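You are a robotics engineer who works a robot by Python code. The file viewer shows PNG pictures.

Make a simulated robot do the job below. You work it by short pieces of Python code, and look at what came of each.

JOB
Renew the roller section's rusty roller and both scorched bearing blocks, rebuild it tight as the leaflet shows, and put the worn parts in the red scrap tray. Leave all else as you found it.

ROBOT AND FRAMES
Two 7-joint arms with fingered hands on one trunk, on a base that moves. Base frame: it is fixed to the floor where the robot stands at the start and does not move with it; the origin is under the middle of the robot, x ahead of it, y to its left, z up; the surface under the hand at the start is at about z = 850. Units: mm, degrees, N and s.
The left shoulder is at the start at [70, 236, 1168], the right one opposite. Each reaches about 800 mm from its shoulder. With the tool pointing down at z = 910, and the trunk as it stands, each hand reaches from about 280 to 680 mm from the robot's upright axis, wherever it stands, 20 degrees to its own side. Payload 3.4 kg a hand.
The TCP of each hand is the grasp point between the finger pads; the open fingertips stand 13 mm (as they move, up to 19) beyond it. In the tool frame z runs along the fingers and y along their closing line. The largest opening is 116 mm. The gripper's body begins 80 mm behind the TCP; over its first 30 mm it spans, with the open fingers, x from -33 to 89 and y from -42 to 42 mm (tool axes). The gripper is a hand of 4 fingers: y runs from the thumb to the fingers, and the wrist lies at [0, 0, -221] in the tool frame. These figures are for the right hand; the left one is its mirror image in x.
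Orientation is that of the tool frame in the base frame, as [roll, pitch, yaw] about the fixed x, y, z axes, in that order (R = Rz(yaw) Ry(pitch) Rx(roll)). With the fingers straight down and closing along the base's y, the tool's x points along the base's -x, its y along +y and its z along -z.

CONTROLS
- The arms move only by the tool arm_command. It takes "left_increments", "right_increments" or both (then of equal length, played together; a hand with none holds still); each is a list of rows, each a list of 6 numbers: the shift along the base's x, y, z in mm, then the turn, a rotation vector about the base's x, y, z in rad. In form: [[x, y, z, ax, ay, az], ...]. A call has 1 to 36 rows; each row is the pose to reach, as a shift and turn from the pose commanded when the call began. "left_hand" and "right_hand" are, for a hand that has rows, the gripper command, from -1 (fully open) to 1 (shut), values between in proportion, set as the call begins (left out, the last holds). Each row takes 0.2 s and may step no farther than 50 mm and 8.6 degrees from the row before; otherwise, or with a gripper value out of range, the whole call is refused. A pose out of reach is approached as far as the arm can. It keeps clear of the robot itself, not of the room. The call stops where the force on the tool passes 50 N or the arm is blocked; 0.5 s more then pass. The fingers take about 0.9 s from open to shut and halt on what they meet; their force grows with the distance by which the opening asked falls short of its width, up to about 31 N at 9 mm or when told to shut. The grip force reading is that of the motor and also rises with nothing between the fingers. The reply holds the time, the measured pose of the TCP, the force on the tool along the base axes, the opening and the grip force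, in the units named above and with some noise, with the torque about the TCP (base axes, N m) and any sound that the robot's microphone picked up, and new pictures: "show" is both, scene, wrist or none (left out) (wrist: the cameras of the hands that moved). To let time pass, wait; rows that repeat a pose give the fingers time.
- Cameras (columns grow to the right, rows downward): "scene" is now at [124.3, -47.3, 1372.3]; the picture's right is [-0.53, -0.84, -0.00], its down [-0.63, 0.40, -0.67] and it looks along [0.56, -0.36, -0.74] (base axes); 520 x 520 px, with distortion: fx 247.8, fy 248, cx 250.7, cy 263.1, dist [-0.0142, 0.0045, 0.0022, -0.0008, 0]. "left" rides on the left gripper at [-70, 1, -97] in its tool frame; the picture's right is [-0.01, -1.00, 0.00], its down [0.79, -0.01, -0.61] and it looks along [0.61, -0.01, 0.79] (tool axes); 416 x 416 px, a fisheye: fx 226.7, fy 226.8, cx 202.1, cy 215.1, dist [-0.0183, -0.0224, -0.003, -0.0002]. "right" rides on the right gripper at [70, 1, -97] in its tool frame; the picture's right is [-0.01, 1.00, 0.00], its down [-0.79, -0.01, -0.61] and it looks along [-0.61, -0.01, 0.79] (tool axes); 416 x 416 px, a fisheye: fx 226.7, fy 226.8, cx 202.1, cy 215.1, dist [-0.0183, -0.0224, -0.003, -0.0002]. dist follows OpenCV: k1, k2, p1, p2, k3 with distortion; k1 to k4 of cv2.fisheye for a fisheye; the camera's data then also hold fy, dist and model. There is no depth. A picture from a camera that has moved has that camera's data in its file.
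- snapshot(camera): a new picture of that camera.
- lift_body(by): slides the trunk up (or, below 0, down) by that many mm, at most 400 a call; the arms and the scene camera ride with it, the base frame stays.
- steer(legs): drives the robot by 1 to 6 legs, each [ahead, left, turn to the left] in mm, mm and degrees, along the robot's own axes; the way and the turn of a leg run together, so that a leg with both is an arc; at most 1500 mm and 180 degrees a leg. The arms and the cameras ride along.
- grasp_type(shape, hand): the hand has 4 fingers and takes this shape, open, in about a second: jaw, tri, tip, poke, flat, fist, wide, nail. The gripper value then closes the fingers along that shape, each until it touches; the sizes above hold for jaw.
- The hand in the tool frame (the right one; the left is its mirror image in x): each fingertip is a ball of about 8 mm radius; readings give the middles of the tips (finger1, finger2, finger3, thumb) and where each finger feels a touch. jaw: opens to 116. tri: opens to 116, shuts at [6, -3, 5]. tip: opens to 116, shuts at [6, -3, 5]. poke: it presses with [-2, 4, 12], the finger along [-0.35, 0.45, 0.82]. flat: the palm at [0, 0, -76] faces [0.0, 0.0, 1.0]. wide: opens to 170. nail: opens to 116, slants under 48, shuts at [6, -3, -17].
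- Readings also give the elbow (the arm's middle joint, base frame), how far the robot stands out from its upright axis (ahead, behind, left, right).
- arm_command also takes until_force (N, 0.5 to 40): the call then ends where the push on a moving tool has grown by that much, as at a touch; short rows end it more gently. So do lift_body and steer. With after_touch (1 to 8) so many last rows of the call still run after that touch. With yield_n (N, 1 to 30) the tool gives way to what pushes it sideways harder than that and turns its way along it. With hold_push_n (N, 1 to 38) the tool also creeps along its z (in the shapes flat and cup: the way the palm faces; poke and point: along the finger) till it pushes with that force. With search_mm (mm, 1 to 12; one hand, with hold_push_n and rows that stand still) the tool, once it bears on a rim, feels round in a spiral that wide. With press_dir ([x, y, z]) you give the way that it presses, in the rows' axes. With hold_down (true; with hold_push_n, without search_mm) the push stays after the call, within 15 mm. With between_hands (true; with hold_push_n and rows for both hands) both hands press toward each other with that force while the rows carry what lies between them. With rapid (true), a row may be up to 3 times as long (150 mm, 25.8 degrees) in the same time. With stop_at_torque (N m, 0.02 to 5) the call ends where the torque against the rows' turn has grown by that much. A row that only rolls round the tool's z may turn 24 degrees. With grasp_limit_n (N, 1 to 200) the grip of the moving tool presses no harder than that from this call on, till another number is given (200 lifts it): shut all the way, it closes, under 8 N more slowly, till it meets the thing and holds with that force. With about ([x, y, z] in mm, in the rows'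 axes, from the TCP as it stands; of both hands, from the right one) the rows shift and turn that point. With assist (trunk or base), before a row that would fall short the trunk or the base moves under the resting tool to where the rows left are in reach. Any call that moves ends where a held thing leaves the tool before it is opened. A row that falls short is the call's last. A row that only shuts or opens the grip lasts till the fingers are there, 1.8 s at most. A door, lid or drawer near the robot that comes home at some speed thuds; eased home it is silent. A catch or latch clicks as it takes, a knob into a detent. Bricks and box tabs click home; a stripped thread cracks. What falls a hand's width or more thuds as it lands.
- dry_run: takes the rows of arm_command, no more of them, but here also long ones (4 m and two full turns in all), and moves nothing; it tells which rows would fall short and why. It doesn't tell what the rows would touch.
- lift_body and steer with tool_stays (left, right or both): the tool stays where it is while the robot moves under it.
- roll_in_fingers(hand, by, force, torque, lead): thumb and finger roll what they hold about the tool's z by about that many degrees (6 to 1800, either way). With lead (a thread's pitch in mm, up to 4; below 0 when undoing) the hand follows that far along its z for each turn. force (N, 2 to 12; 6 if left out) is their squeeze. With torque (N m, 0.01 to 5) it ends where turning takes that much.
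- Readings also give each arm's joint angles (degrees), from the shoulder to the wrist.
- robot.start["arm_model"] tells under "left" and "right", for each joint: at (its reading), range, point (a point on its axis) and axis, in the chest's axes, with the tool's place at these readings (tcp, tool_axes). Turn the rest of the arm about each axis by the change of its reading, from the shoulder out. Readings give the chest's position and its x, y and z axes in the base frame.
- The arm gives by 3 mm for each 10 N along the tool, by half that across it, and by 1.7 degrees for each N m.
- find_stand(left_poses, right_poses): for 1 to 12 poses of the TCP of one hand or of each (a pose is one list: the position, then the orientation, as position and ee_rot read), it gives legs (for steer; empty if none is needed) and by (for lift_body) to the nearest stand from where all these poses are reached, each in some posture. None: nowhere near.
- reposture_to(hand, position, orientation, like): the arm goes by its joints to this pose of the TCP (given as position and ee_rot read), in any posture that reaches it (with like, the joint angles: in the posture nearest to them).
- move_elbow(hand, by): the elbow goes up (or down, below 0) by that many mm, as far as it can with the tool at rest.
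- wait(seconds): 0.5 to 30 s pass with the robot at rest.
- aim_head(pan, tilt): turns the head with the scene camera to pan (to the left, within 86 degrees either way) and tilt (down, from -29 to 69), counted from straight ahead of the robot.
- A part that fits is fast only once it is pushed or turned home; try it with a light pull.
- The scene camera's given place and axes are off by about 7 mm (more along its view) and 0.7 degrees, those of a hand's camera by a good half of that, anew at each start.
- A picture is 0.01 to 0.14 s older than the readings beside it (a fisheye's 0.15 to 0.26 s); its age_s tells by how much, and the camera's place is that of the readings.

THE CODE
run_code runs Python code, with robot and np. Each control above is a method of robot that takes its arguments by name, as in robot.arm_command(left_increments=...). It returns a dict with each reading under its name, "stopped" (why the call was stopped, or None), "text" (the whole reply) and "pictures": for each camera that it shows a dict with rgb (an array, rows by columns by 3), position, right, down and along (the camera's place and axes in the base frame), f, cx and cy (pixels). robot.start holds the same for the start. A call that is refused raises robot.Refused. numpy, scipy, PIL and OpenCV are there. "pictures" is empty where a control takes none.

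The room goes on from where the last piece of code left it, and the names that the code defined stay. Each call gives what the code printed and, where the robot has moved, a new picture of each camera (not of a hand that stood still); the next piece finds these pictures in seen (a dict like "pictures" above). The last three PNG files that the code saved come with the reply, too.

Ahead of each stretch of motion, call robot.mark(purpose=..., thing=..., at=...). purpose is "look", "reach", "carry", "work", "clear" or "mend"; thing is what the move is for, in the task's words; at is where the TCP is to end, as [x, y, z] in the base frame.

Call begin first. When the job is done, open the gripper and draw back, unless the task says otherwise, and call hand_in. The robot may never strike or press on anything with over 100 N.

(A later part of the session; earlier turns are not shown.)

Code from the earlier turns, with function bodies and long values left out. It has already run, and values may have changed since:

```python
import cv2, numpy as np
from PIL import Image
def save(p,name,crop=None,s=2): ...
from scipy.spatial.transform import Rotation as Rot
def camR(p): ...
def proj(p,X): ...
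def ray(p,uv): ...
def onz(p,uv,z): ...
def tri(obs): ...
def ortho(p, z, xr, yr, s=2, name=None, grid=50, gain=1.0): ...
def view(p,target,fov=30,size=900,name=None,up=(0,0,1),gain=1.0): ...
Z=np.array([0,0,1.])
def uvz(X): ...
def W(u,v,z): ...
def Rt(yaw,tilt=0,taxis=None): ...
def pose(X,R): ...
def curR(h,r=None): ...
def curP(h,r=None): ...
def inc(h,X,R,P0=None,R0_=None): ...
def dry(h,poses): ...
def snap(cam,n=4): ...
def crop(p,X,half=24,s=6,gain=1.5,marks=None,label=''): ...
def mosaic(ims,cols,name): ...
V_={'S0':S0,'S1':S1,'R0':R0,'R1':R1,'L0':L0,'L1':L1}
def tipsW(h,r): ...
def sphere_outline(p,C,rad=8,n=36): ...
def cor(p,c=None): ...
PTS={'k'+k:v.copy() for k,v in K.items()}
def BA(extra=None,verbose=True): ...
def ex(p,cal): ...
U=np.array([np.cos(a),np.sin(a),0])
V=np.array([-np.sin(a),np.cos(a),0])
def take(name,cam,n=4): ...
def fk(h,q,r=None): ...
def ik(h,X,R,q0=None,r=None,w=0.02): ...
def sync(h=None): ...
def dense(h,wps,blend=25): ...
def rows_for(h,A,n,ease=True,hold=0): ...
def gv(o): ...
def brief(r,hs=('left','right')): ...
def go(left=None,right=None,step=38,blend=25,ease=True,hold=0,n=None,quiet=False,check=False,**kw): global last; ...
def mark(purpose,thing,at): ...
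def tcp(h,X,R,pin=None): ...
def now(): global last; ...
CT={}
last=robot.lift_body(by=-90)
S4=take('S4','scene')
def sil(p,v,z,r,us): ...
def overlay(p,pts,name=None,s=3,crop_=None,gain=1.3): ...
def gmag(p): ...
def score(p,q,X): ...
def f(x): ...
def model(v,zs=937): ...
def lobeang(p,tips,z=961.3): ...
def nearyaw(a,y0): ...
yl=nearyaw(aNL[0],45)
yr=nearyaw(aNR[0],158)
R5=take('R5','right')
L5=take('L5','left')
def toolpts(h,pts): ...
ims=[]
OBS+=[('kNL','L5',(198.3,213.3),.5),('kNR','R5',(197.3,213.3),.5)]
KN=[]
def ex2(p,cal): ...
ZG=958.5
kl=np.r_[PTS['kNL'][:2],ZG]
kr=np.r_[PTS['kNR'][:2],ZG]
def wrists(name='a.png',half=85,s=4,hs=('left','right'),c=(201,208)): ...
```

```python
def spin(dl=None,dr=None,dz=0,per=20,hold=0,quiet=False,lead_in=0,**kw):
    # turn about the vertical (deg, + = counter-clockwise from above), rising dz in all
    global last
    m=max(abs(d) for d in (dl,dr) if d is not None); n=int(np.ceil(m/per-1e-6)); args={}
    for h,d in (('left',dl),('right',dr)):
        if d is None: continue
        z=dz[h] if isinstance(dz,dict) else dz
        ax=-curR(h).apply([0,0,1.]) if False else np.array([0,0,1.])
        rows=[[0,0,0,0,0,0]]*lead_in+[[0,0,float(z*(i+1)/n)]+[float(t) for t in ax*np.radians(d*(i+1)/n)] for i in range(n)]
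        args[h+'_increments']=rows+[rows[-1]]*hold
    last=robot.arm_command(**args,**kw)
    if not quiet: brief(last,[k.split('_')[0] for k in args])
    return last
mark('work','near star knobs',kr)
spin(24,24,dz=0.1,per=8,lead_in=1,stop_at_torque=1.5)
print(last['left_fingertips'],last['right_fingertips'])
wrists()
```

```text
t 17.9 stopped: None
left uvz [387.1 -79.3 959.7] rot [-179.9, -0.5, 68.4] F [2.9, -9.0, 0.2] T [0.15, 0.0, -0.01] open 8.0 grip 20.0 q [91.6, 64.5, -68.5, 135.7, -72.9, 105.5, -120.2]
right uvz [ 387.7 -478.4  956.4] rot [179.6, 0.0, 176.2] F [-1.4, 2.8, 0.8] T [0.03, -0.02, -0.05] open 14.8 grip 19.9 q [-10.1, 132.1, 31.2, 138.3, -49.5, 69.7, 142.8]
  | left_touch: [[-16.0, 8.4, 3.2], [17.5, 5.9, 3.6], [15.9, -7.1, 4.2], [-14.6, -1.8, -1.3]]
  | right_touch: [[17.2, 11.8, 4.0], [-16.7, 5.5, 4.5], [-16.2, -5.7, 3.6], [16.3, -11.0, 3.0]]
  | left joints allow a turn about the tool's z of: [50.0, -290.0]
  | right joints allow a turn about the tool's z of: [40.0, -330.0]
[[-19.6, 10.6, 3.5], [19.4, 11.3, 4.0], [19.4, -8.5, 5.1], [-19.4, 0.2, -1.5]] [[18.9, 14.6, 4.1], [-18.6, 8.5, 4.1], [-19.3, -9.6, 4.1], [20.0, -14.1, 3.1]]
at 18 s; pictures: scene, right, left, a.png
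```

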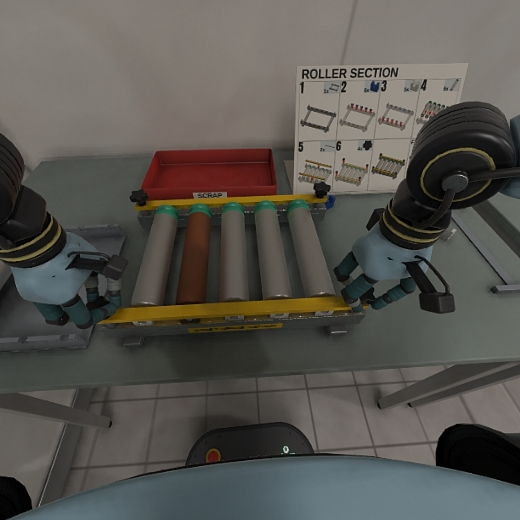

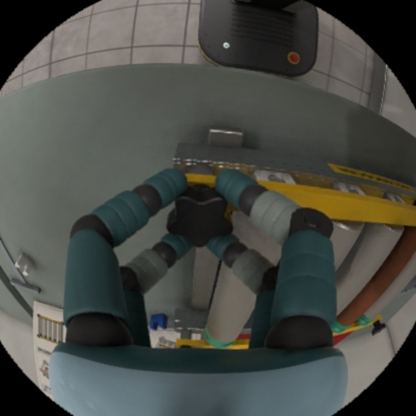

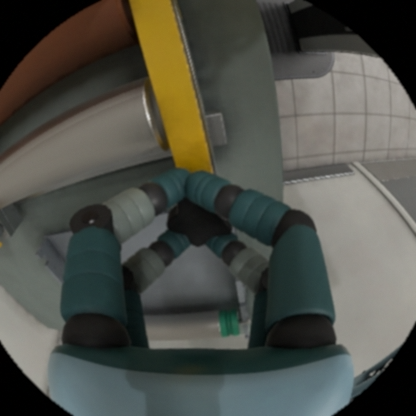

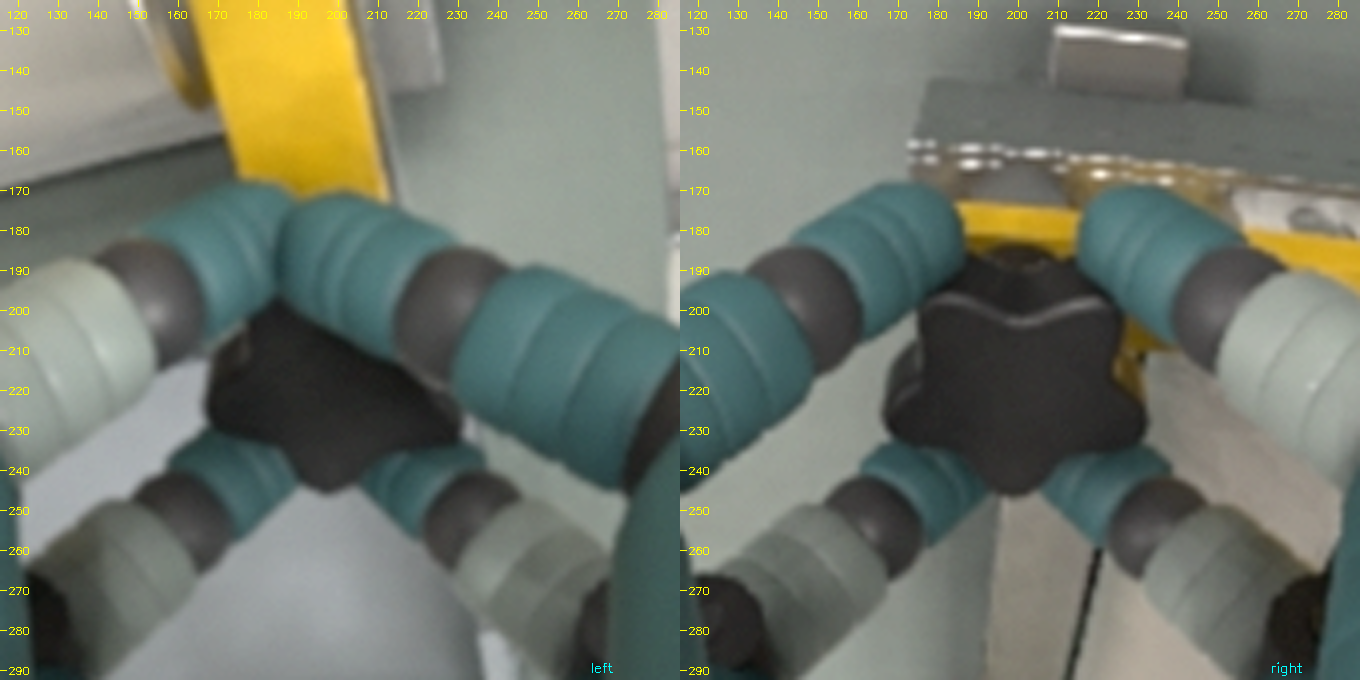

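```python
Z6=[[0,0,0,0,0,0]]
def grip(quiet=False,**kw):
    global last
    a={k.replace('_hand','_increments'):Z6 for k in kw if k.endswith('_hand')}
    last=robot.arm_command(**a,**kw)
    if not quiet: brief(last,[k.split('_')[0] for k in a])
    return last
mark('mend','near left star knob',kl-[0,0,3])
grip(left_hand=gv(36),quiet=True); sync('left')
kl=np.r_[PTS['kNL'][:2],955.8]
go(left=[(kl,Rt(yl+24))],hold=1,quiet=True)
grip(left_hand=1,grasp_limit_n=12)
print(last['left_fingertips'])
wrists()
```

```text
!! off by 3.7 left
t 24.1 stopped: None
left uvz [386.8 -74.7 956. ] rot [-179.9, 0.4, 69.0] F [-1.1, -0.4, -0.7] T [0.0, -0.03, 0.02] open 16.2 grip 6.1 q [91.0, 66.1, -68.2, 136.4, -72.7, 104.8, -120.6]
  | left_mean force: [0.25, -0.17, 0.24]
  | right_mean force: [-0.71, -0.04, -0.06]
  | right_touch: [[16.5, 10.9, 4.2], [-16.1, 5.2, 4.1], [-16.2, -5.4, 4.3], [14.7, -12.5, 4.8]]
  | left joints allow a turn about the tool's z of: [50.0, -290.0]
[[-19.5, 23.6, 5.3], [19.2, 17.5, 4.8], [19.2, -5.8, 4.8], [-17.9, -16.3, 4.6]]
at 24 s; pictures: scene, left, a.png
```

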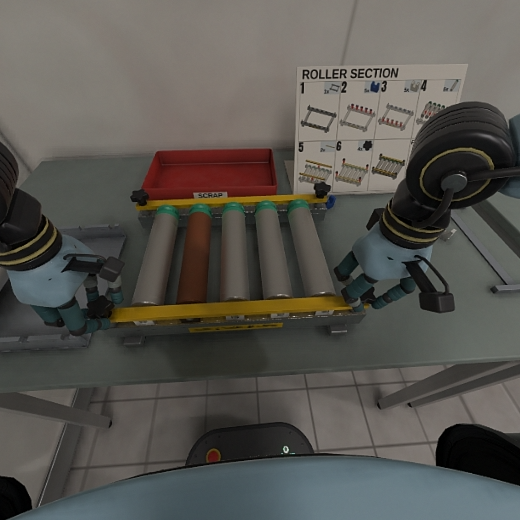

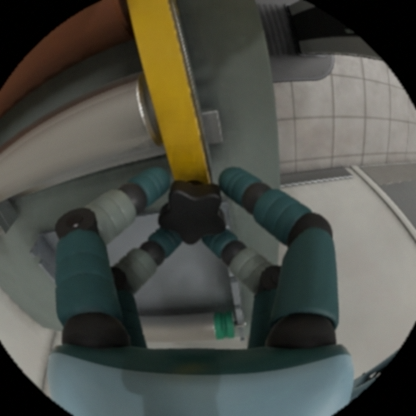

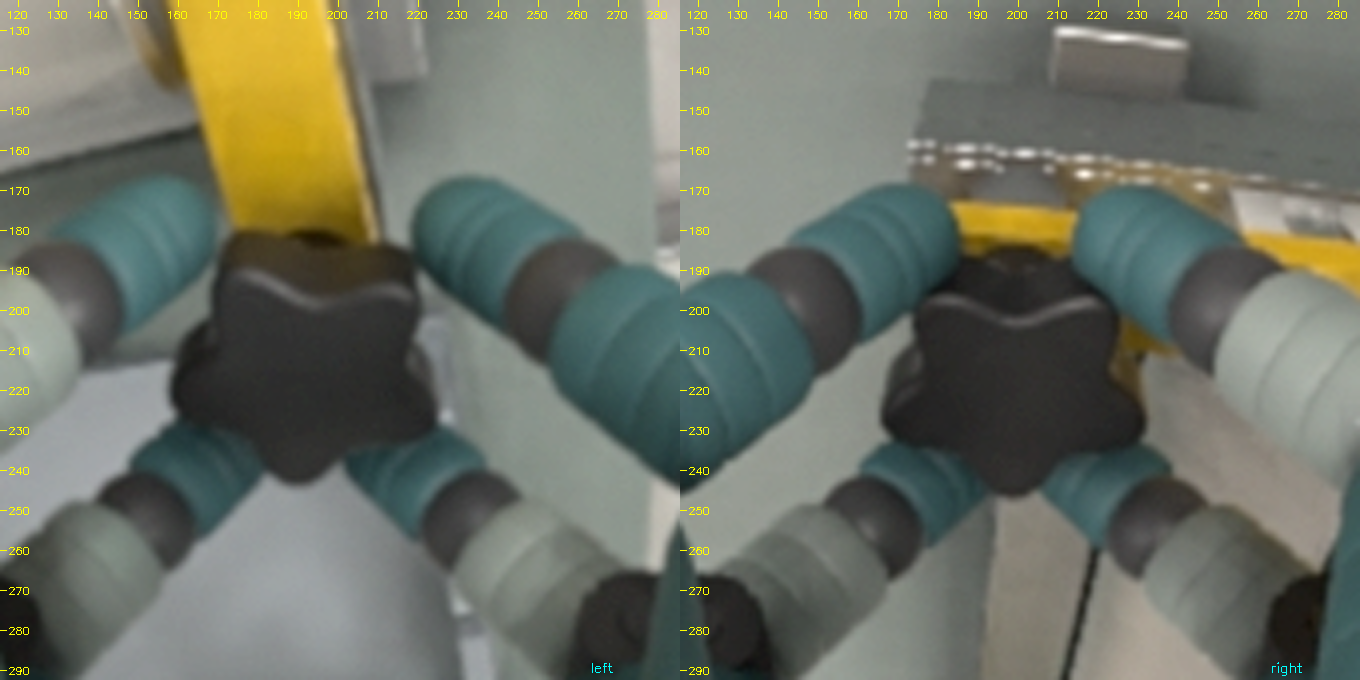

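```python
def spin(dl=None,dr=None,dz=0,per=22,hold=0,quiet=False,shift=None,**kw):
    global last
    m=max(abs(d) for d in (dl,dr) if d is not None); n=int(np.ceil(m/per-1e-6)); args={}
    t=np.arange(1,n+1)/n
    if n>=4:
        n+=1; v=np.ones(n); v[0]=v[-1]=.5; t=np.cumsum(v)/v.sum()
    for h,d in (('left',dl),('right',dr)):
        if d is None: continue
        z=dz[h] if isinstance(dz,dict) else dz
        s=np.array(shift.get(h,[0,0,0]) if shift else [0,0,0],float)
        rows=[[float(s[0]),float(s[1]),float(s[2]),0,0,0]] if shift else []
        rows+=[[float(s[0]),float(s[1]),float(s[2]+z*a),0,0,float(np.radians(d*a))] for a in t]
        args[h+'_increments']=rows+[rows[-1]]*hold
    last=robot.arm_command(**args,**kw)
    if not quiet: brief(last,[k.split('_')[0] for k in args])
    return last
mark('work','near star knobs',kr)
spin(264,264,dz=1.1,hold=2,shift={'left':kl-curP('left')},grasp_limit_n=12)
print(last['left_fingertips'],last['right_fingertips'])
wrists()
```

```text
t 27.9 stopped: None
left uvz [389.5 -77.4 957.4] rot [179.8, 0.1, -26.6] F [13.3, 4.1, 0.3] T [0.08, -0.08, 0.0] open 16.0 grip 11.4 q [107.4, 66.5, -84.2, 135.6, -69.4, 99.8, 142.5]
right uvz [ 387.4 -477.5  958.3] rot [-179.8, 0.2, 80.4] F [-1.1, -2.0, 0.5] T [0.05, 0.03, -0.04] open 13.1 grip 11.9 q [-38.2, 116.4, 61.9, 138.0, -61.5, 87.8, -109.8]
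  | left_mean force: [11.53, 2.8, 0.03]
  | left_touch: [[-14.9, 12.3, 2.6], [15.0, 8.8, 4.1], [14.7, -1.6, 3.0], [-14.5, -11.4, 4.2]]
  | right_mean force: [-0.87, -2.72, -0.14]
  | right_touch: [[14.5, 10.7, 4.1], [-16.8, 4.0, 3.3], [-15.8, -6.9, 3.7], [15.1, -11.7, 4.2]]
  | left joints allow a turn about the tool's z of: [310.0, -30.0]
  | right joints allow a turn about the tool's z of: [300.0, -60.0]
[[-18.9, 15.5, 3.8], [18.8, 12.6, 4.0], [19.1, -4.8, 3.8], [-19.1, -15.4, 3.2]] [[18.9, 14.6, 4.1], [-18.6, 8.5, 4.1], [-19.0, -11.2, 4.1], [19.1, -14.8, 4.5]]
at 28 s; pictures: scene, right, left, a.png
```

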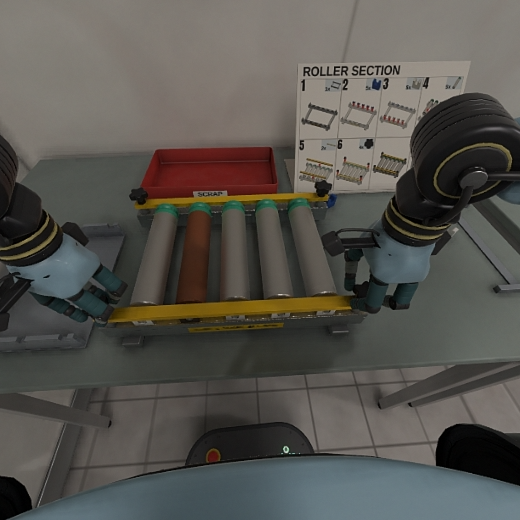

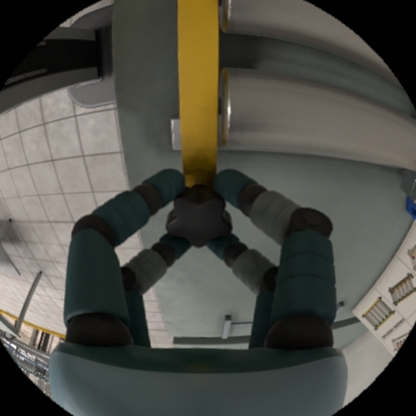

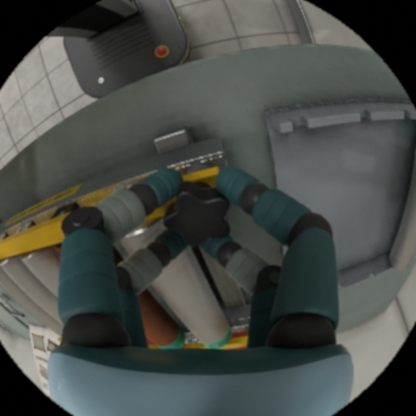

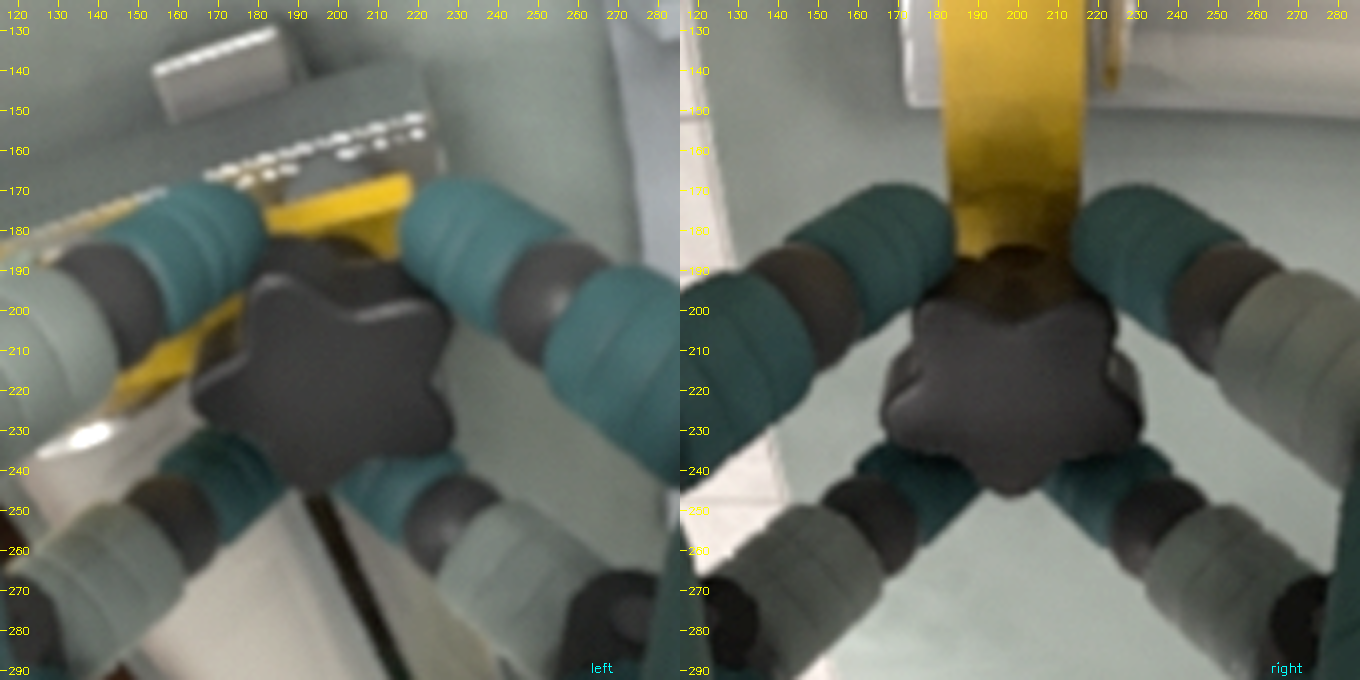

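```python
def rewind(hs,deg,opening=33,dz=0,per=23.9):
    global last
    n=int(np.ceil(abs(deg)/per)); t=np.arange(1,n+1)/n; a={}
    for h in hs:
        a[h+'_increments']=[[0,0,0,0,0,0]]*2+[[0,0,float(dz*s),0,0,float(np.radians(deg*s))] for s in t]; a[h+'_hand']=gv(opening)
        a[h+'_increments']+=a[h+'_increments'][-1:]
    last=robot.arm_command(**a); return last
mark('work','near star knobs',kr)
rewind(['left','right'],-288); brief(last)
R6=take('R6','right');L6=take('L6','left')
mosaic([crop(cor(p),(199,208),40,8,marks=[PTS['k'+k]]) for p,k in ((L6,'NL'),(R6,'NR'))],2,'a.png')
print([proj(cor(p),PTS['k'+k]) for p,k in ((L6,'NL'),(R6,'NR'))])
```

```text
t 32.4 stopped: None
left uvz [386.3 -79.2 958.3] rot [179.6, 0.4, 44.9] F [-0.2, 0.6, -0.8] T [0.01, 0.01, 0.02] open 34.3 grip 0.1 q [90.8, 64.7, -66.8, 135.8, -72.2, 105.8, -143.6]
right uvz [ 384.8 -477.8  958.2] rot [179.9, 0.1, 152.2] F [0.1, -0.2, 0.5] T [0.02, 0.03, -0.01] open 33.7 grip 0.0 q [-5.0, 137.5, 26.5, 137.9, -44.3, 66.5, 162.0]
  | left joints allow a turn about the tool's z of: [30.0, -320.0]
  | right joints allow a turn about the tool's z of: [10.0, -350.0]
[array([[201.13965744, 217.8071799 ]]), array([[202.00913426, 218.70300166]])]
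at 32 s; pictures: scene, right, left, a.png
```

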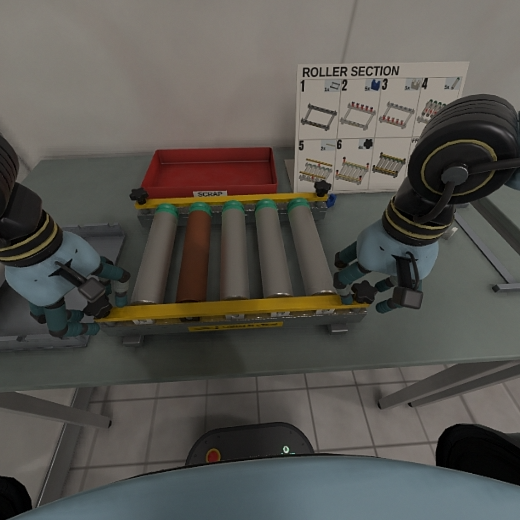

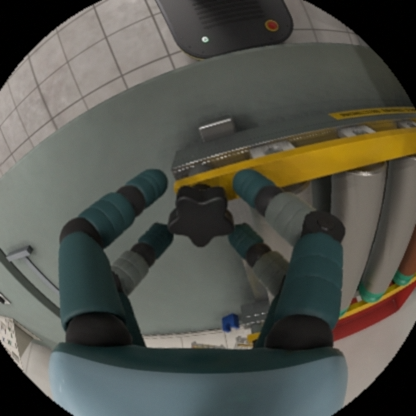

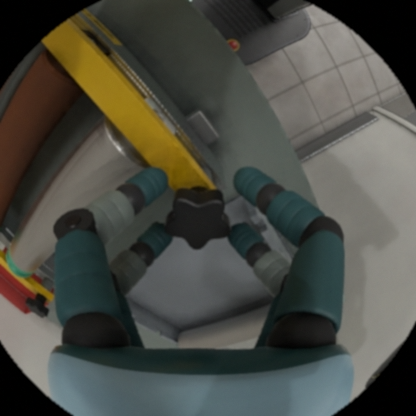

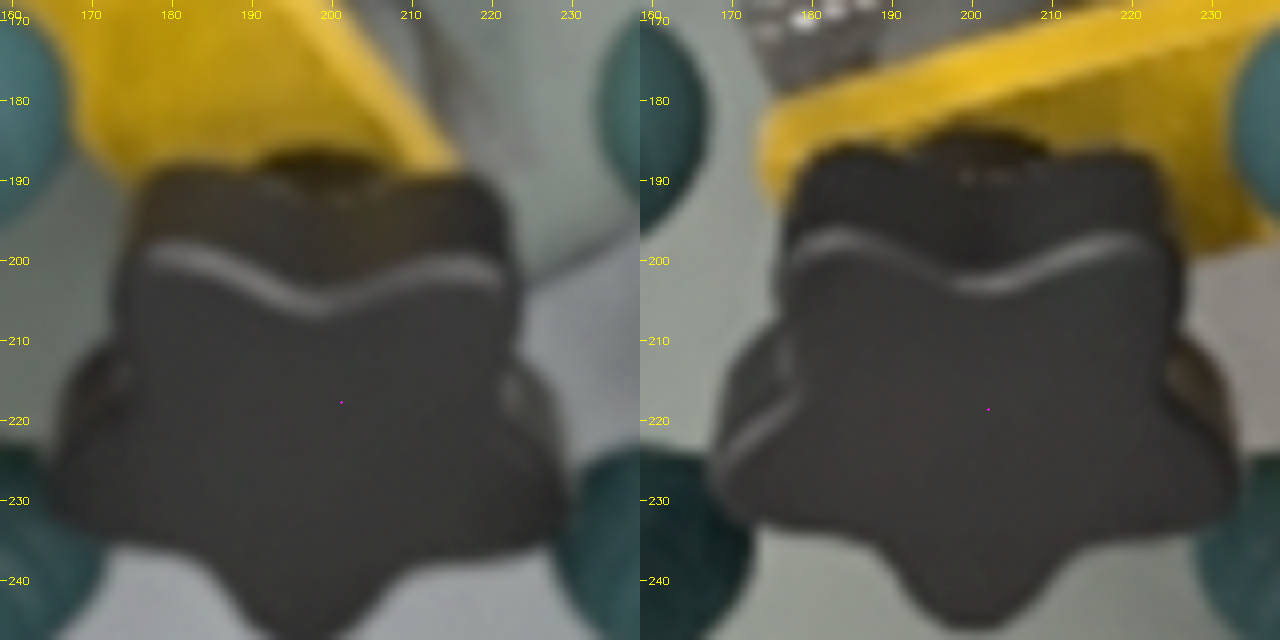

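```python
def orthoU(p,z,ur,vr,s=4,name=None,grid=10,gain=1.3,label=''):
    q=cor(p); us_=np.arange(ur[1],ur[0],-1/s); vs_=np.arange(vr[1],vr[0],-1/s)
    Vv,Uu=np.meshgrid(vs_,us_); X=Uu.ravel()[:,None]*U+Vv.ravel()[:,None]*V+z*Z
    uv=proj(q,X).astype(np.float32)
    im=cv2.remap(p['rgb'],uv[:,0].reshape(Uu.shape),uv[:,1].reshape(Uu.shape),cv2.INTER_CUBIC)
    im=np.clip(255*(im/255.*gain)**.85,0,255).astype(np.uint8)
    if grid:
        for u in range(int(np.ceil(ur[0]/grid))*grid,int(ur[1])+1,grid):
            r=int(round((ur[1]-u)*s)); cv2.putText(im,str(u),(0,r+4),0,0.35,(255,255,0),1)
            for v in range(int(np.ceil(vr[0]/grid))*grid,int(vr[1])+1,grid):
                c=int(round((vr[1]-v)*s)); cv2.drawMarker(im,(c,r),(255,0,255),cv2.MARKER_CROSS,3,1)
        for v in range(int(np.ceil(vr[0]/grid))*grid,int(vr[1])+1,grid):
            c=int(round((vr[1]-v)*s)); cv2.putText(im,str(v),(c-14,10),0,0.33,(255,255,0),1)
    cv2.putText(im,label,(im.shape[1]-70,im.shape[0]-8),0,0.45,(0,255,255),1)
    if name: Image.fromarray(im).save(name)
    return im
mosaic([orthoU(V_[v],935,(340,440),(-170,-50),4,label=v) for v in ['L4','L5','L6']]+[orthoU(V_[v],935,(340,440),(-510,-390),4,label=v) for v in ['R4','R5','R6']],3,'a.png')
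for v in ['L5','L6','R5','R6']:
    h=V_[v]['cam']; M=camR(V_[v]).T@CT[h][1].T; print(v,uvz(V_[v]['position']-M@CT[h][0]),Rot.from_matrix(M).as_euler('xyz',degrees=True).round(2))
```

```text
L5 [388.  -77.  959.1] [-179.97    0.36   45.  ]
L6 [387.8 -79.5 958.2] [179.74   0.3   45.26]
R5 [ 389.8 -477.6  960.9] [-179.86   -0.29  152.63]
R6 [ 387.  -478.8  959.1] [1.7978e+02 1.6000e-01 1.5216e+02]
at 32 s; pictures: a.png
```

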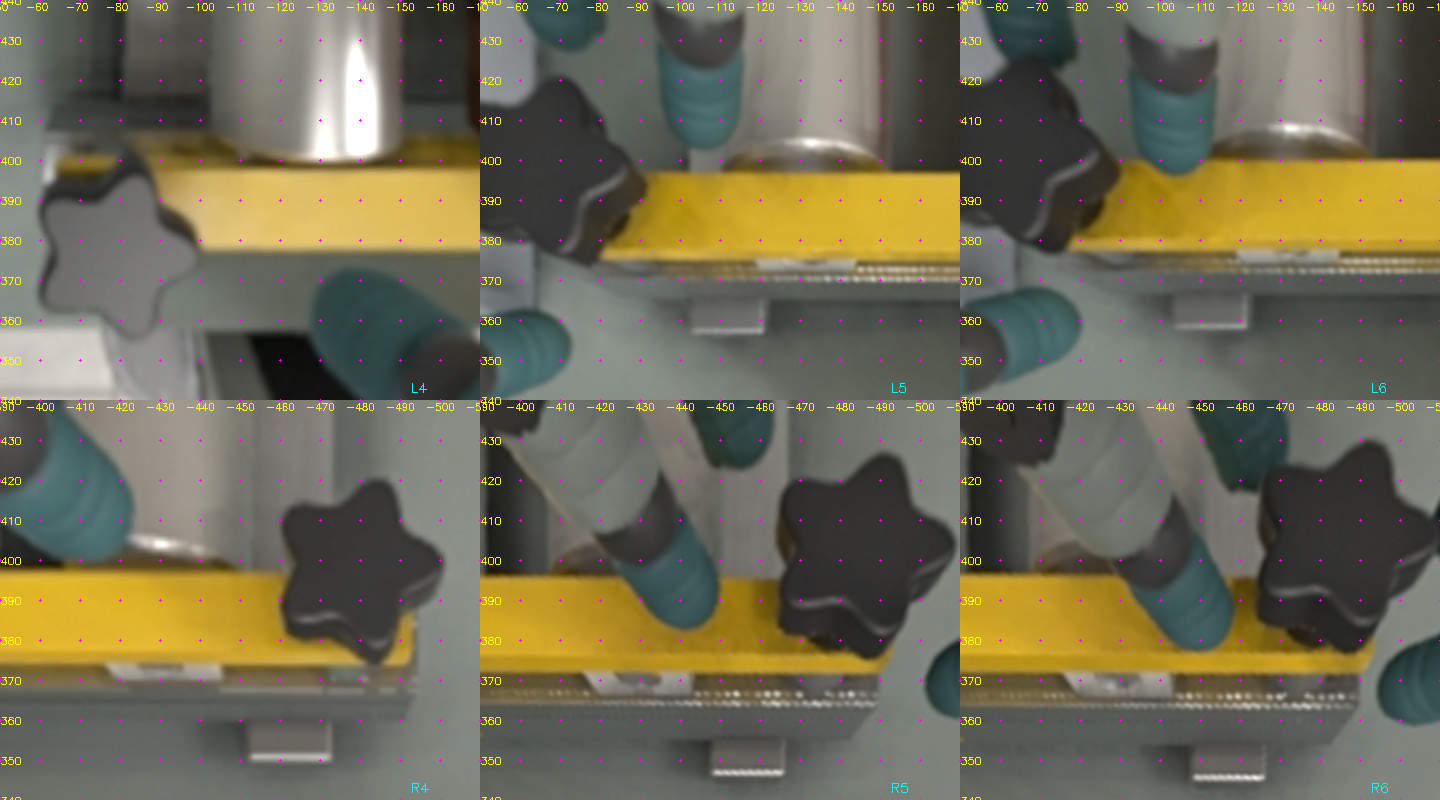

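```python
import time
def tcp_from(p):
    h=p['cam']; M=camR(p).T@CT[h][1].T; return p['position']-M@CT[h][0],Rot.from_matrix(M)
R6=take('R6','right');L6=take('L6','left');S6=take('S6','scene')
mosaic([orthoU(V_[v],935,(340,440),(-170,-50),4,label=v) for v in ['L4','L5','L6']]+[orthoU(V_[v],935,(340,440),(-510,-390),4,label=v) for v in ['R4','R5','R6']],3,'a.png')
for v in ['L6','R6']:
    X,Rr=tcp_from(V_[v]); print(v,uvz(X),Rr.as_euler('xyz',degrees=True).round(2))
for i in range(4):
    print(robot.snapshot(camera='left')['pictures']['left']['position'])
mosaic([orthoU(V_[v],935,(350,700),(-520,-30),2,grid=50,label=v) for v in ['S4','S6']],1,'b.png')
print([proj(cor(p),PTS['k'+k]) for p,k in ((L6,'NL'),(R6,'NR'))])
mosaic([crop(cor(p),(199,215),40,8,marks=[PTS['k'+k]]) for p,k in ((L6,'NL'),(R6,'NR'))],2,'c.png')
```

```text
L6 [387.8 -79.5 958.2] [179.74   0.3   45.26]
R6 [ 387.  -478.8  959.1] [1.7978e+02 1.6000e-01 1.5216e+02]
[ 321.1 -190.3 1056.5]
[ 321.1 -190.3 1056.5]
[ 321.1 -190.3 1056.5]
[ 321.1 -190.3 1056.5]
[array([[201.13965744, 217.8071799 ]]), array([[202.00913426, 218.70300166]])]
at 32 s; pictures: a.png, b.png, c.png
```

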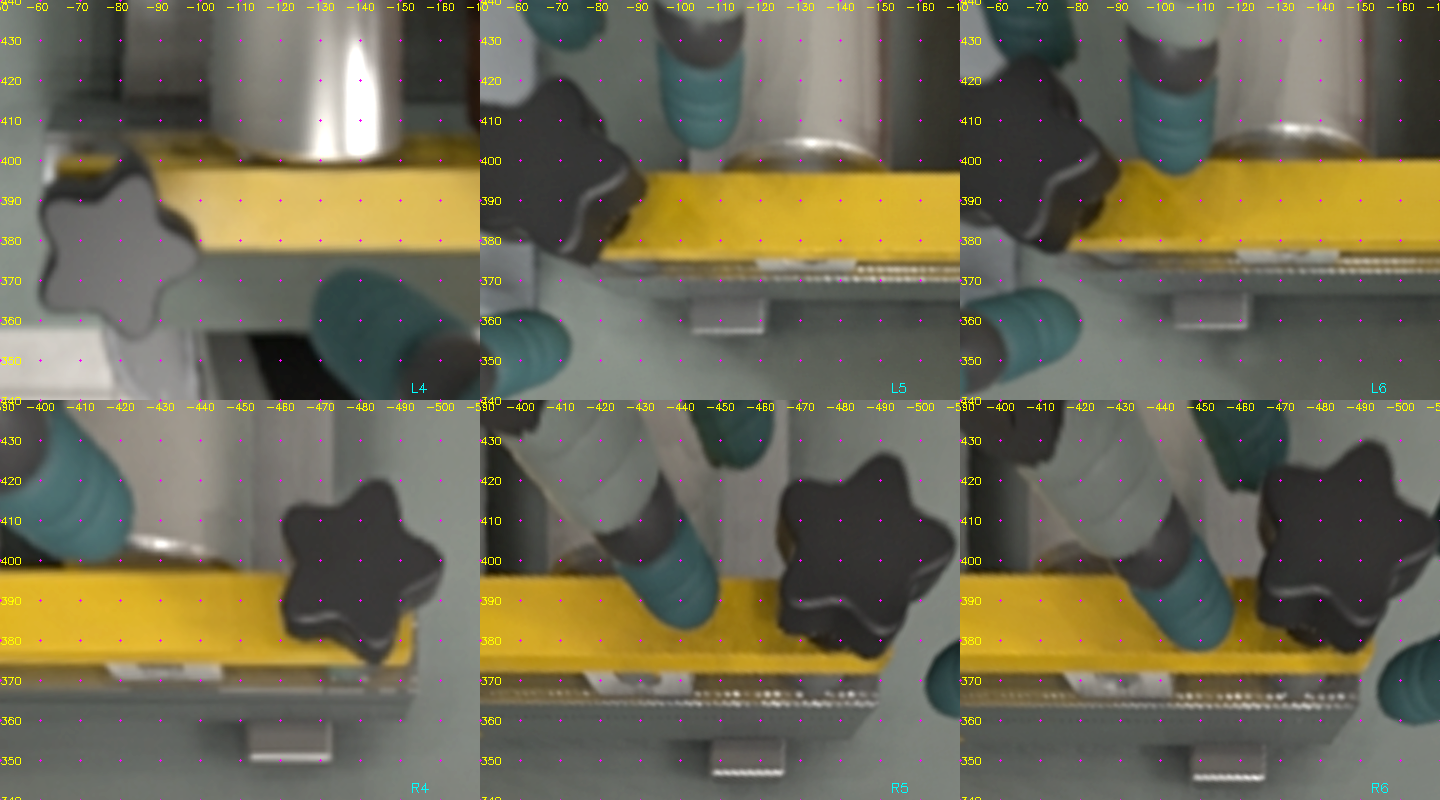

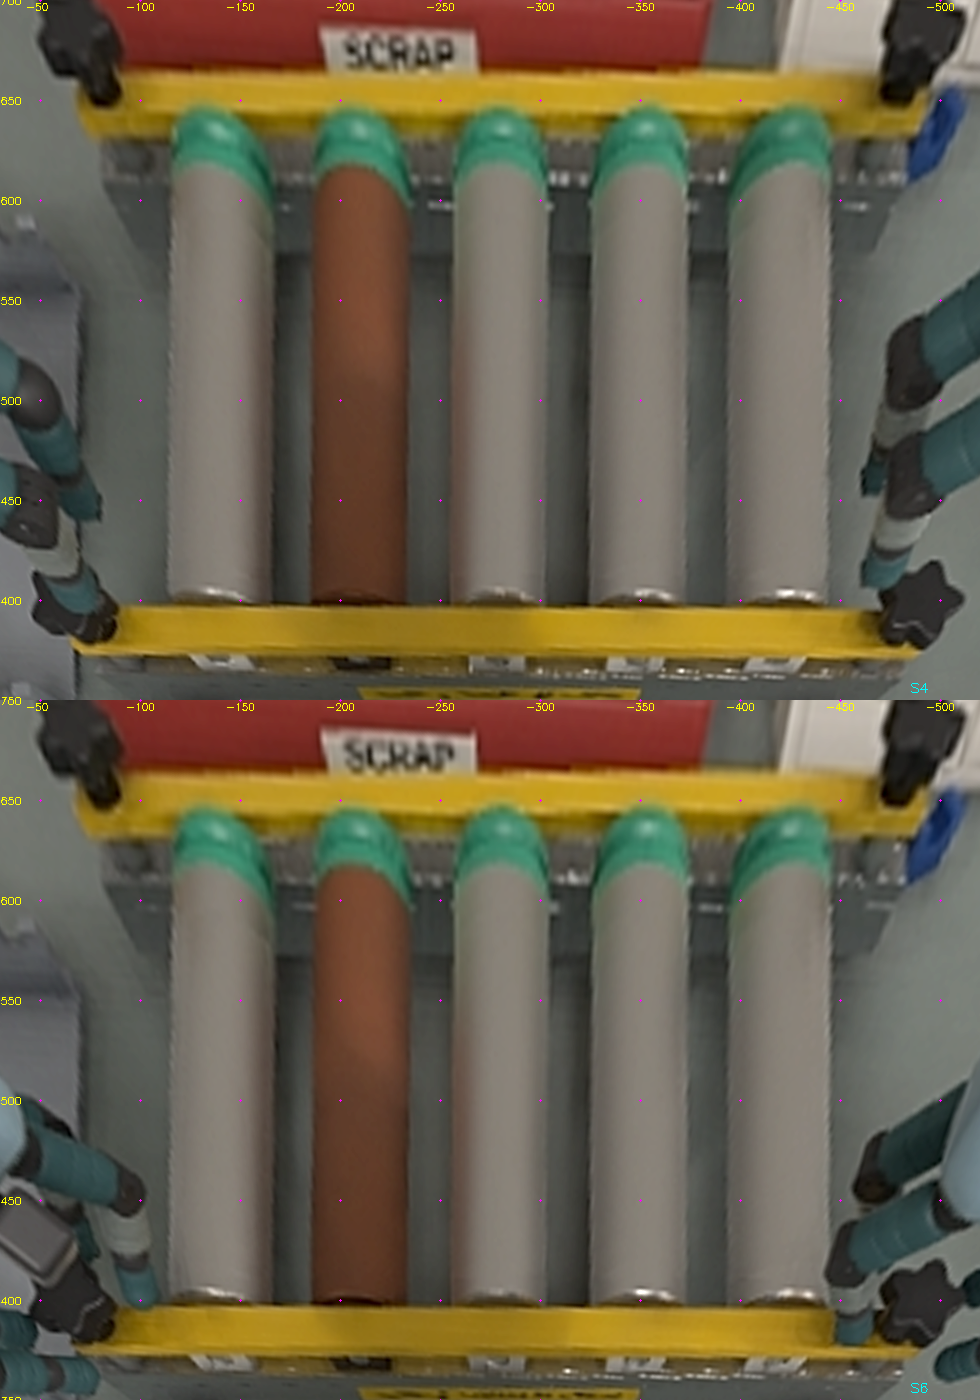

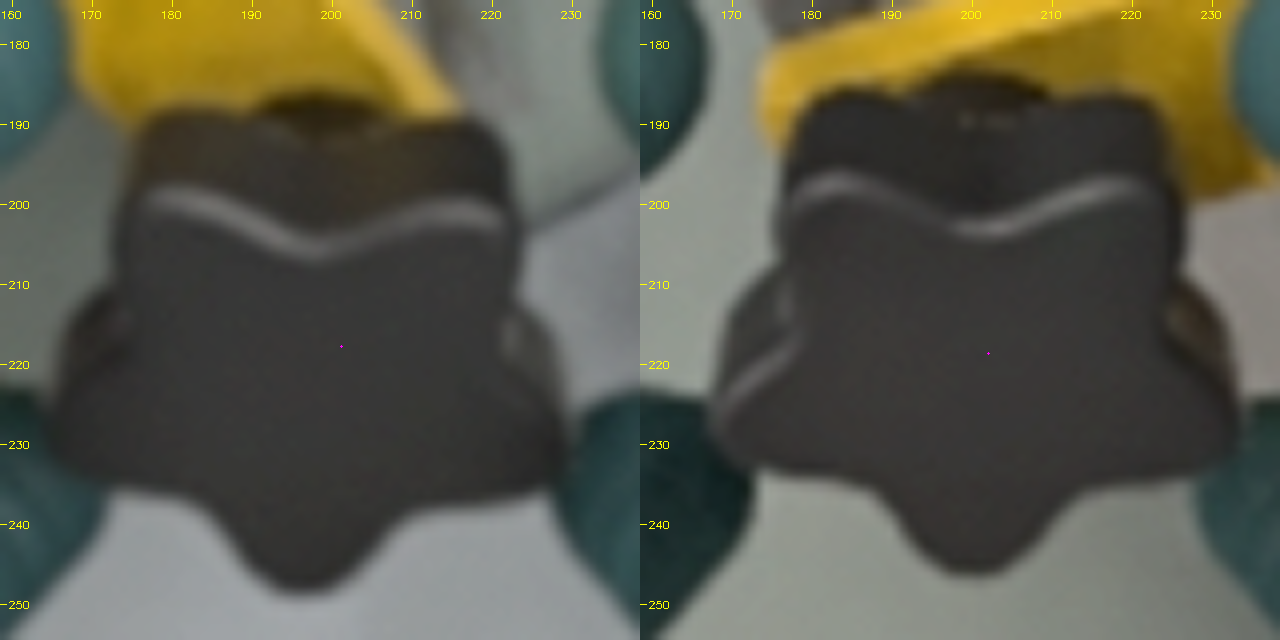

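```python
import re
def meanF(h,r=None):
    r=r or last; return np.array(r.get(h+'_mean force',r[h+'_wrist_force']))
def stroke(hs,deg=288,rise=1.2,pull=2.0,per=23.5,**kw):
    global last
    n=int(np.ceil(abs(deg)/per)); t=np.arange(1,n+1)/n; a={}
    for h in hs:
        rows=[[0,0,float(rise*s),0,0,float(np.radians(deg*s))] for s in t]
        e=list(rows[-1]); e[2]+=pull
        a[h+'_increments']=rows+[e]*3
    last=robot.arm_command(**a,**kw); return last
mark('work','near star knobs',kr)
t0=last['time_s']
grip(left_hand=1,right_hand=1,grasp_limit_n=12)
stroke(['left','right']); brief(last)
wrists()
```

```text
t 34.0 stopped: None
left uvz [385.9 -77.4 958.4] rot [179.7, 0.3, 45.0] F [-0.2, 3.2, 1.2] T [0.04, -0.01, 0.01] open 12.8 grip 0.0 q [90.8, 64.7, -66.8, 135.8, -72.2, 105.9, -143.5]
right uvz [ 384.6 -477.5  957.7] rot [179.9, 0.0, 152.3] F [-0.7, 0.5, -0.2] T [0.01, -0.05, -0.01] open 14.5 grip 7.9 q [-5.0, 137.5, 26.5, 137.9, -44.5, 66.5, 161.9]
  | left_mean force: [0.06, 0.66, 0.46]
  | left_touch: [[-12.9, 14.4, 5.3], [12.6, 13.6, 4.8], [13.0, -10.9, 6.1], -]
  | right_mean force: [-0.31, -0.16, 0.12]
  | right_touch: [[14.0, 12.6, 4.2], [-14.9, 5.4, 5.2], [-17.6, -4.9, 5.0], [15.9, -11.3, 3.6]]
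  | left joints allow a turn about the tool's z of: [30.0, -320.0]
  | right joints allow a turn about the tool's z of: [10.0, -350.0]
t 37.4 stopped: None
left uvz [386.3 -77.1 959. ] rot [179.8, 0.5, -26.8] F [0.7, 2.3, -4.4] T [0.06, -0.08, -0.01] open 10.6 grip 12.1 q [107.2, 66.2, -84.0, 135.4, -69.1, 100.1, 142.4]
right uvz [ 386.1 -476.6  959.3] rot [-179.8, 0.4, 80.6] F [-2.8, 4.6, -6.6] T [0.02, 0.02, -0.06] open 12.6 grip 12.3 q [-40.3, 116.2, 63.8, 137.8, -62.0, 88.7, -109.7]
  | left_mean force: [0.98, 1.61, -3.3]
  | left_touch: [[-14.2, 9.5, 2.8], [15.8, 5.9, 4.6], [16.1, -7.7, 4.5], [-13.9, -9.2, 3.2]]
  | right_mean force: [-1.48, 4.01, -5.88]
  | right_touch: [[13.9, 12.7, 3.4], [-16.3, 6.0, 4.1], [-17.0, -4.7, 5.3], [16.3, -9.6, 3.2]]
  | left joints allow a turn about the tool's z of: [310.0, -30.0]
  | right joints allow a turn about the tool's z of: [300.0, -60.0]
at 37 s; pictures: scene, right, left, a.png
```

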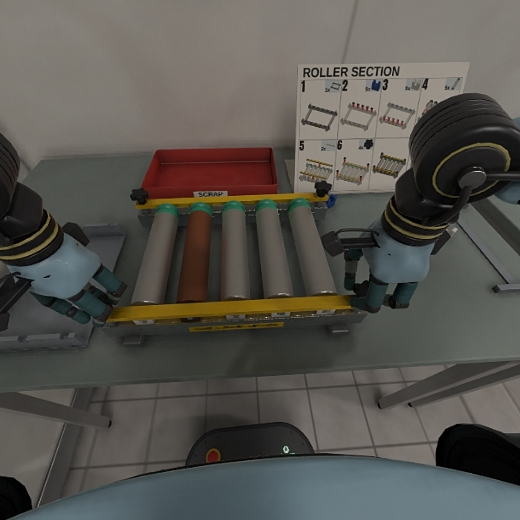

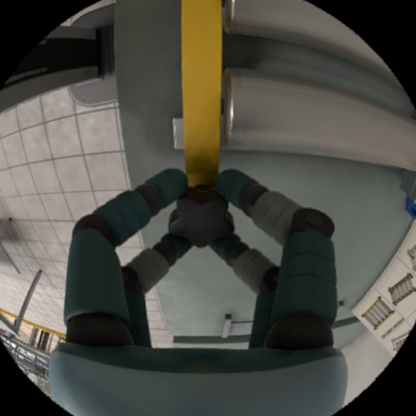

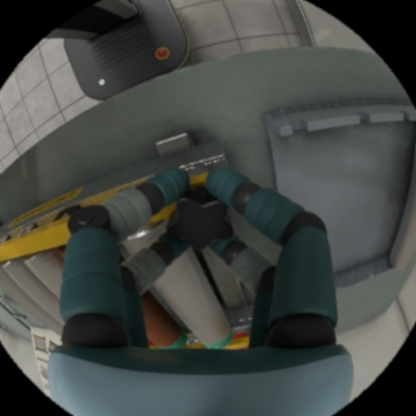

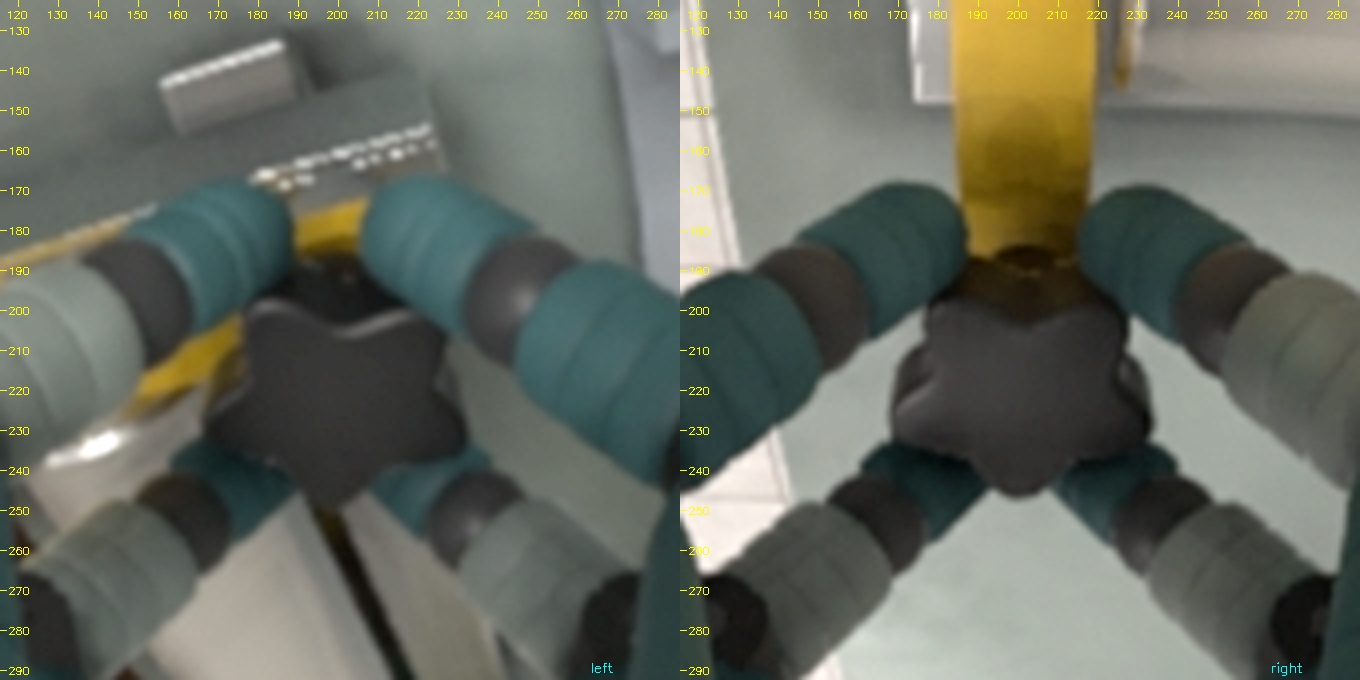

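```python
turns={'left':1.6,'right':1.6}
def undo(hs,nmax,first_rewind=True,rise=1.0):
    hs=list(hs); free=[]
    for i in range(nmax):
        if i or first_rewind:
            rewind(hs,-288,dz=-2.0)
            grip(quiet=True,grasp_limit_n=12,**{h+'_hand':1 for h in hs})
        stroke(hs,rise=rise)
        for h in list(hs):
            turns[h]+=.8
            print(h,'turns',round(turns[h],1),'F',meanF(h),'uvz',uvz(curP(h)),'open',last[h+'_opening'],'stop',last['stopped'],[l for l in last['text'].split('\n') if 'sound' in l or 'heard' in l])
            if meanF(h)[2]>-1.5: free.append(h)
        if free or last['stopped']: break
    return free
mark('work','near star knobs',kr)
print(undo(['left','right'],3))
wrists()
```

```text
left turns 2.4 F [-0.76 -1.24 -8.1 ] uvz [386.4 -78.9 959.8] open 8.0 stop None []
right turns 2.4 F [ 0.03  2.95 -4.69] uvz [ 387.  -477.5  959.5] open 14.5 stop None []
left turns 3.2 F [ 0.46  5.85 -2.68] uvz [387.9 -77.6 960.6] open 9.4 stop None []
right turns 3.2 F [-1.6  -2.09 -5.35] uvz [ 386.8 -476.   962.3] open 14.3 stop None []
left turns 4.0 F [ 0.85  5.05 -4.16] uvz [385.  -78.7 961.8] open 10.2 stop None []
right turns 4.0 F [-1.   -0.29 -3.54] uvz [ 386.7 -476.7  961.9] open 12.1 stop None []
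[]
at 68 s; pictures: scene, right, left, a.png
```

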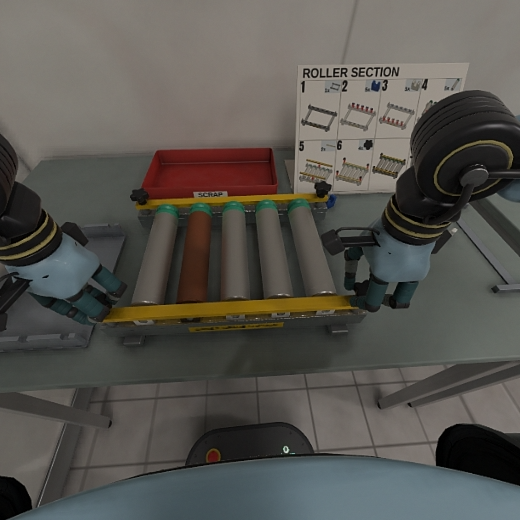

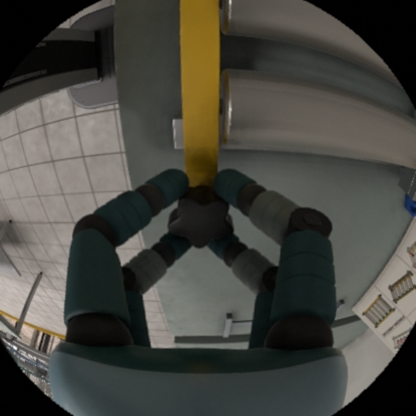

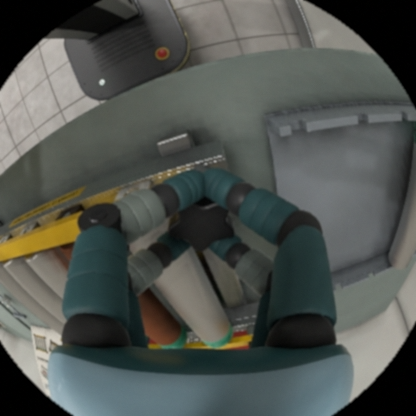

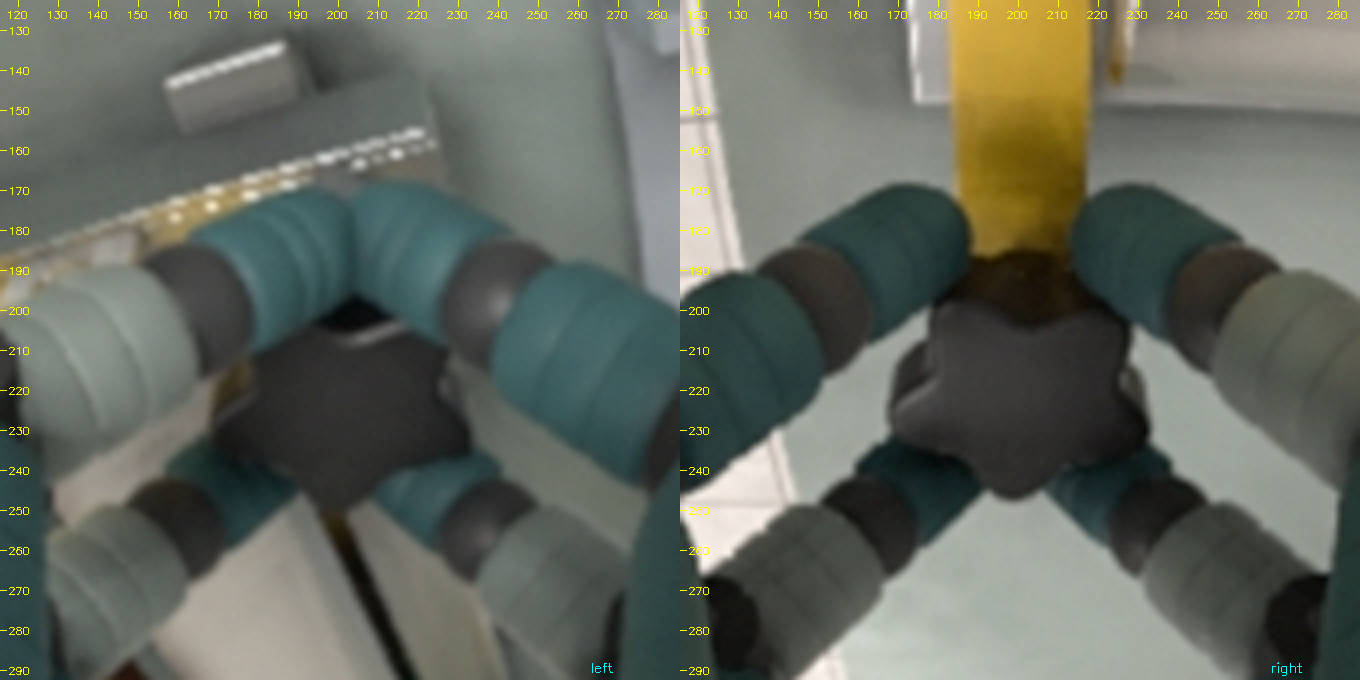

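```python
print(last['left_fingertips'],last.get('left_touch')); print(last['right_fingertips'],last.get('right_touch'))
mark('work','near star knobs',kr)
rewind(['left','right'],-288,dz=-2); brief(last)
R7=take('R7','right');L7=take('L7','left');S7=take('S7','scene')
mosaic([crop(cor(p),(199,215),40,8,marks=[PTS['k'+k]]) for p,k in ((L7,'NL'),(R7,'NR'))],2,'a.png')
print([proj(cor(p),PTS['k'+k]) for p,k in ((L7,'NL'),(R7,'NR'))])
mosaic([crop(cor(p),PTS['k'+k],20,12,marks=[PTS['k'+k]]) for p in (S4,S7) for k in ('NL','NR')],2,'b.png')
```

```text
[[-19.5, 4.5, 0.6], [19.9, 11.2, 3.3], [19.2, -10.4, 1.6], [-18.6, -8.4, 2.1]] [None, [15.3, 7.6, 2.1], [18.1, -5.8, 1.3], None]
[[18.7, 15.2, 3.5], [-19.7, 9.1, 3.9], [-18.3, -10.5, 4.2], [18.6, -14.7, 4.3]] [[13.6, 11.6, 4.6], [-15.0, 5.7, 3.8], [-17.1, -6.4, 4.6], [14.7, -9.9, 4.1]]
t 73.1 stopped: None
left uvz [386.3 -78.3 961.1] rot [179.9, 0.1, 45.1] F [-0.4, 0.4, -0.2] T [-0.01, 0.0, 0.0] open 33.2 grip 0.0 q [86.7, 63.6, -62.3, 135.8, -72.9, 107.9, -142.7]
right uvz [ 386.6 -477.2  962. ] rot [-179.9, 0.0, 152.2] F [0.0, 0.1, -0.2] T [0.0, 0.01, 0.0] open 32.6 grip 0.0 q [-4.9, 138.1, 27.0, 137.5, -43.7, 66.8, 161.8]
  | left joints allow a turn about the tool's z of: [30.0, -320.0]
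  | right joints allow a turn about the tool's z of: [10.0, -350.0]
[array([[199.42294766, 215.55027797]]), array([[200.08289725, 213.06466806]])]
at 73 s; pictures: scene, right, left, a.png, b.png
```

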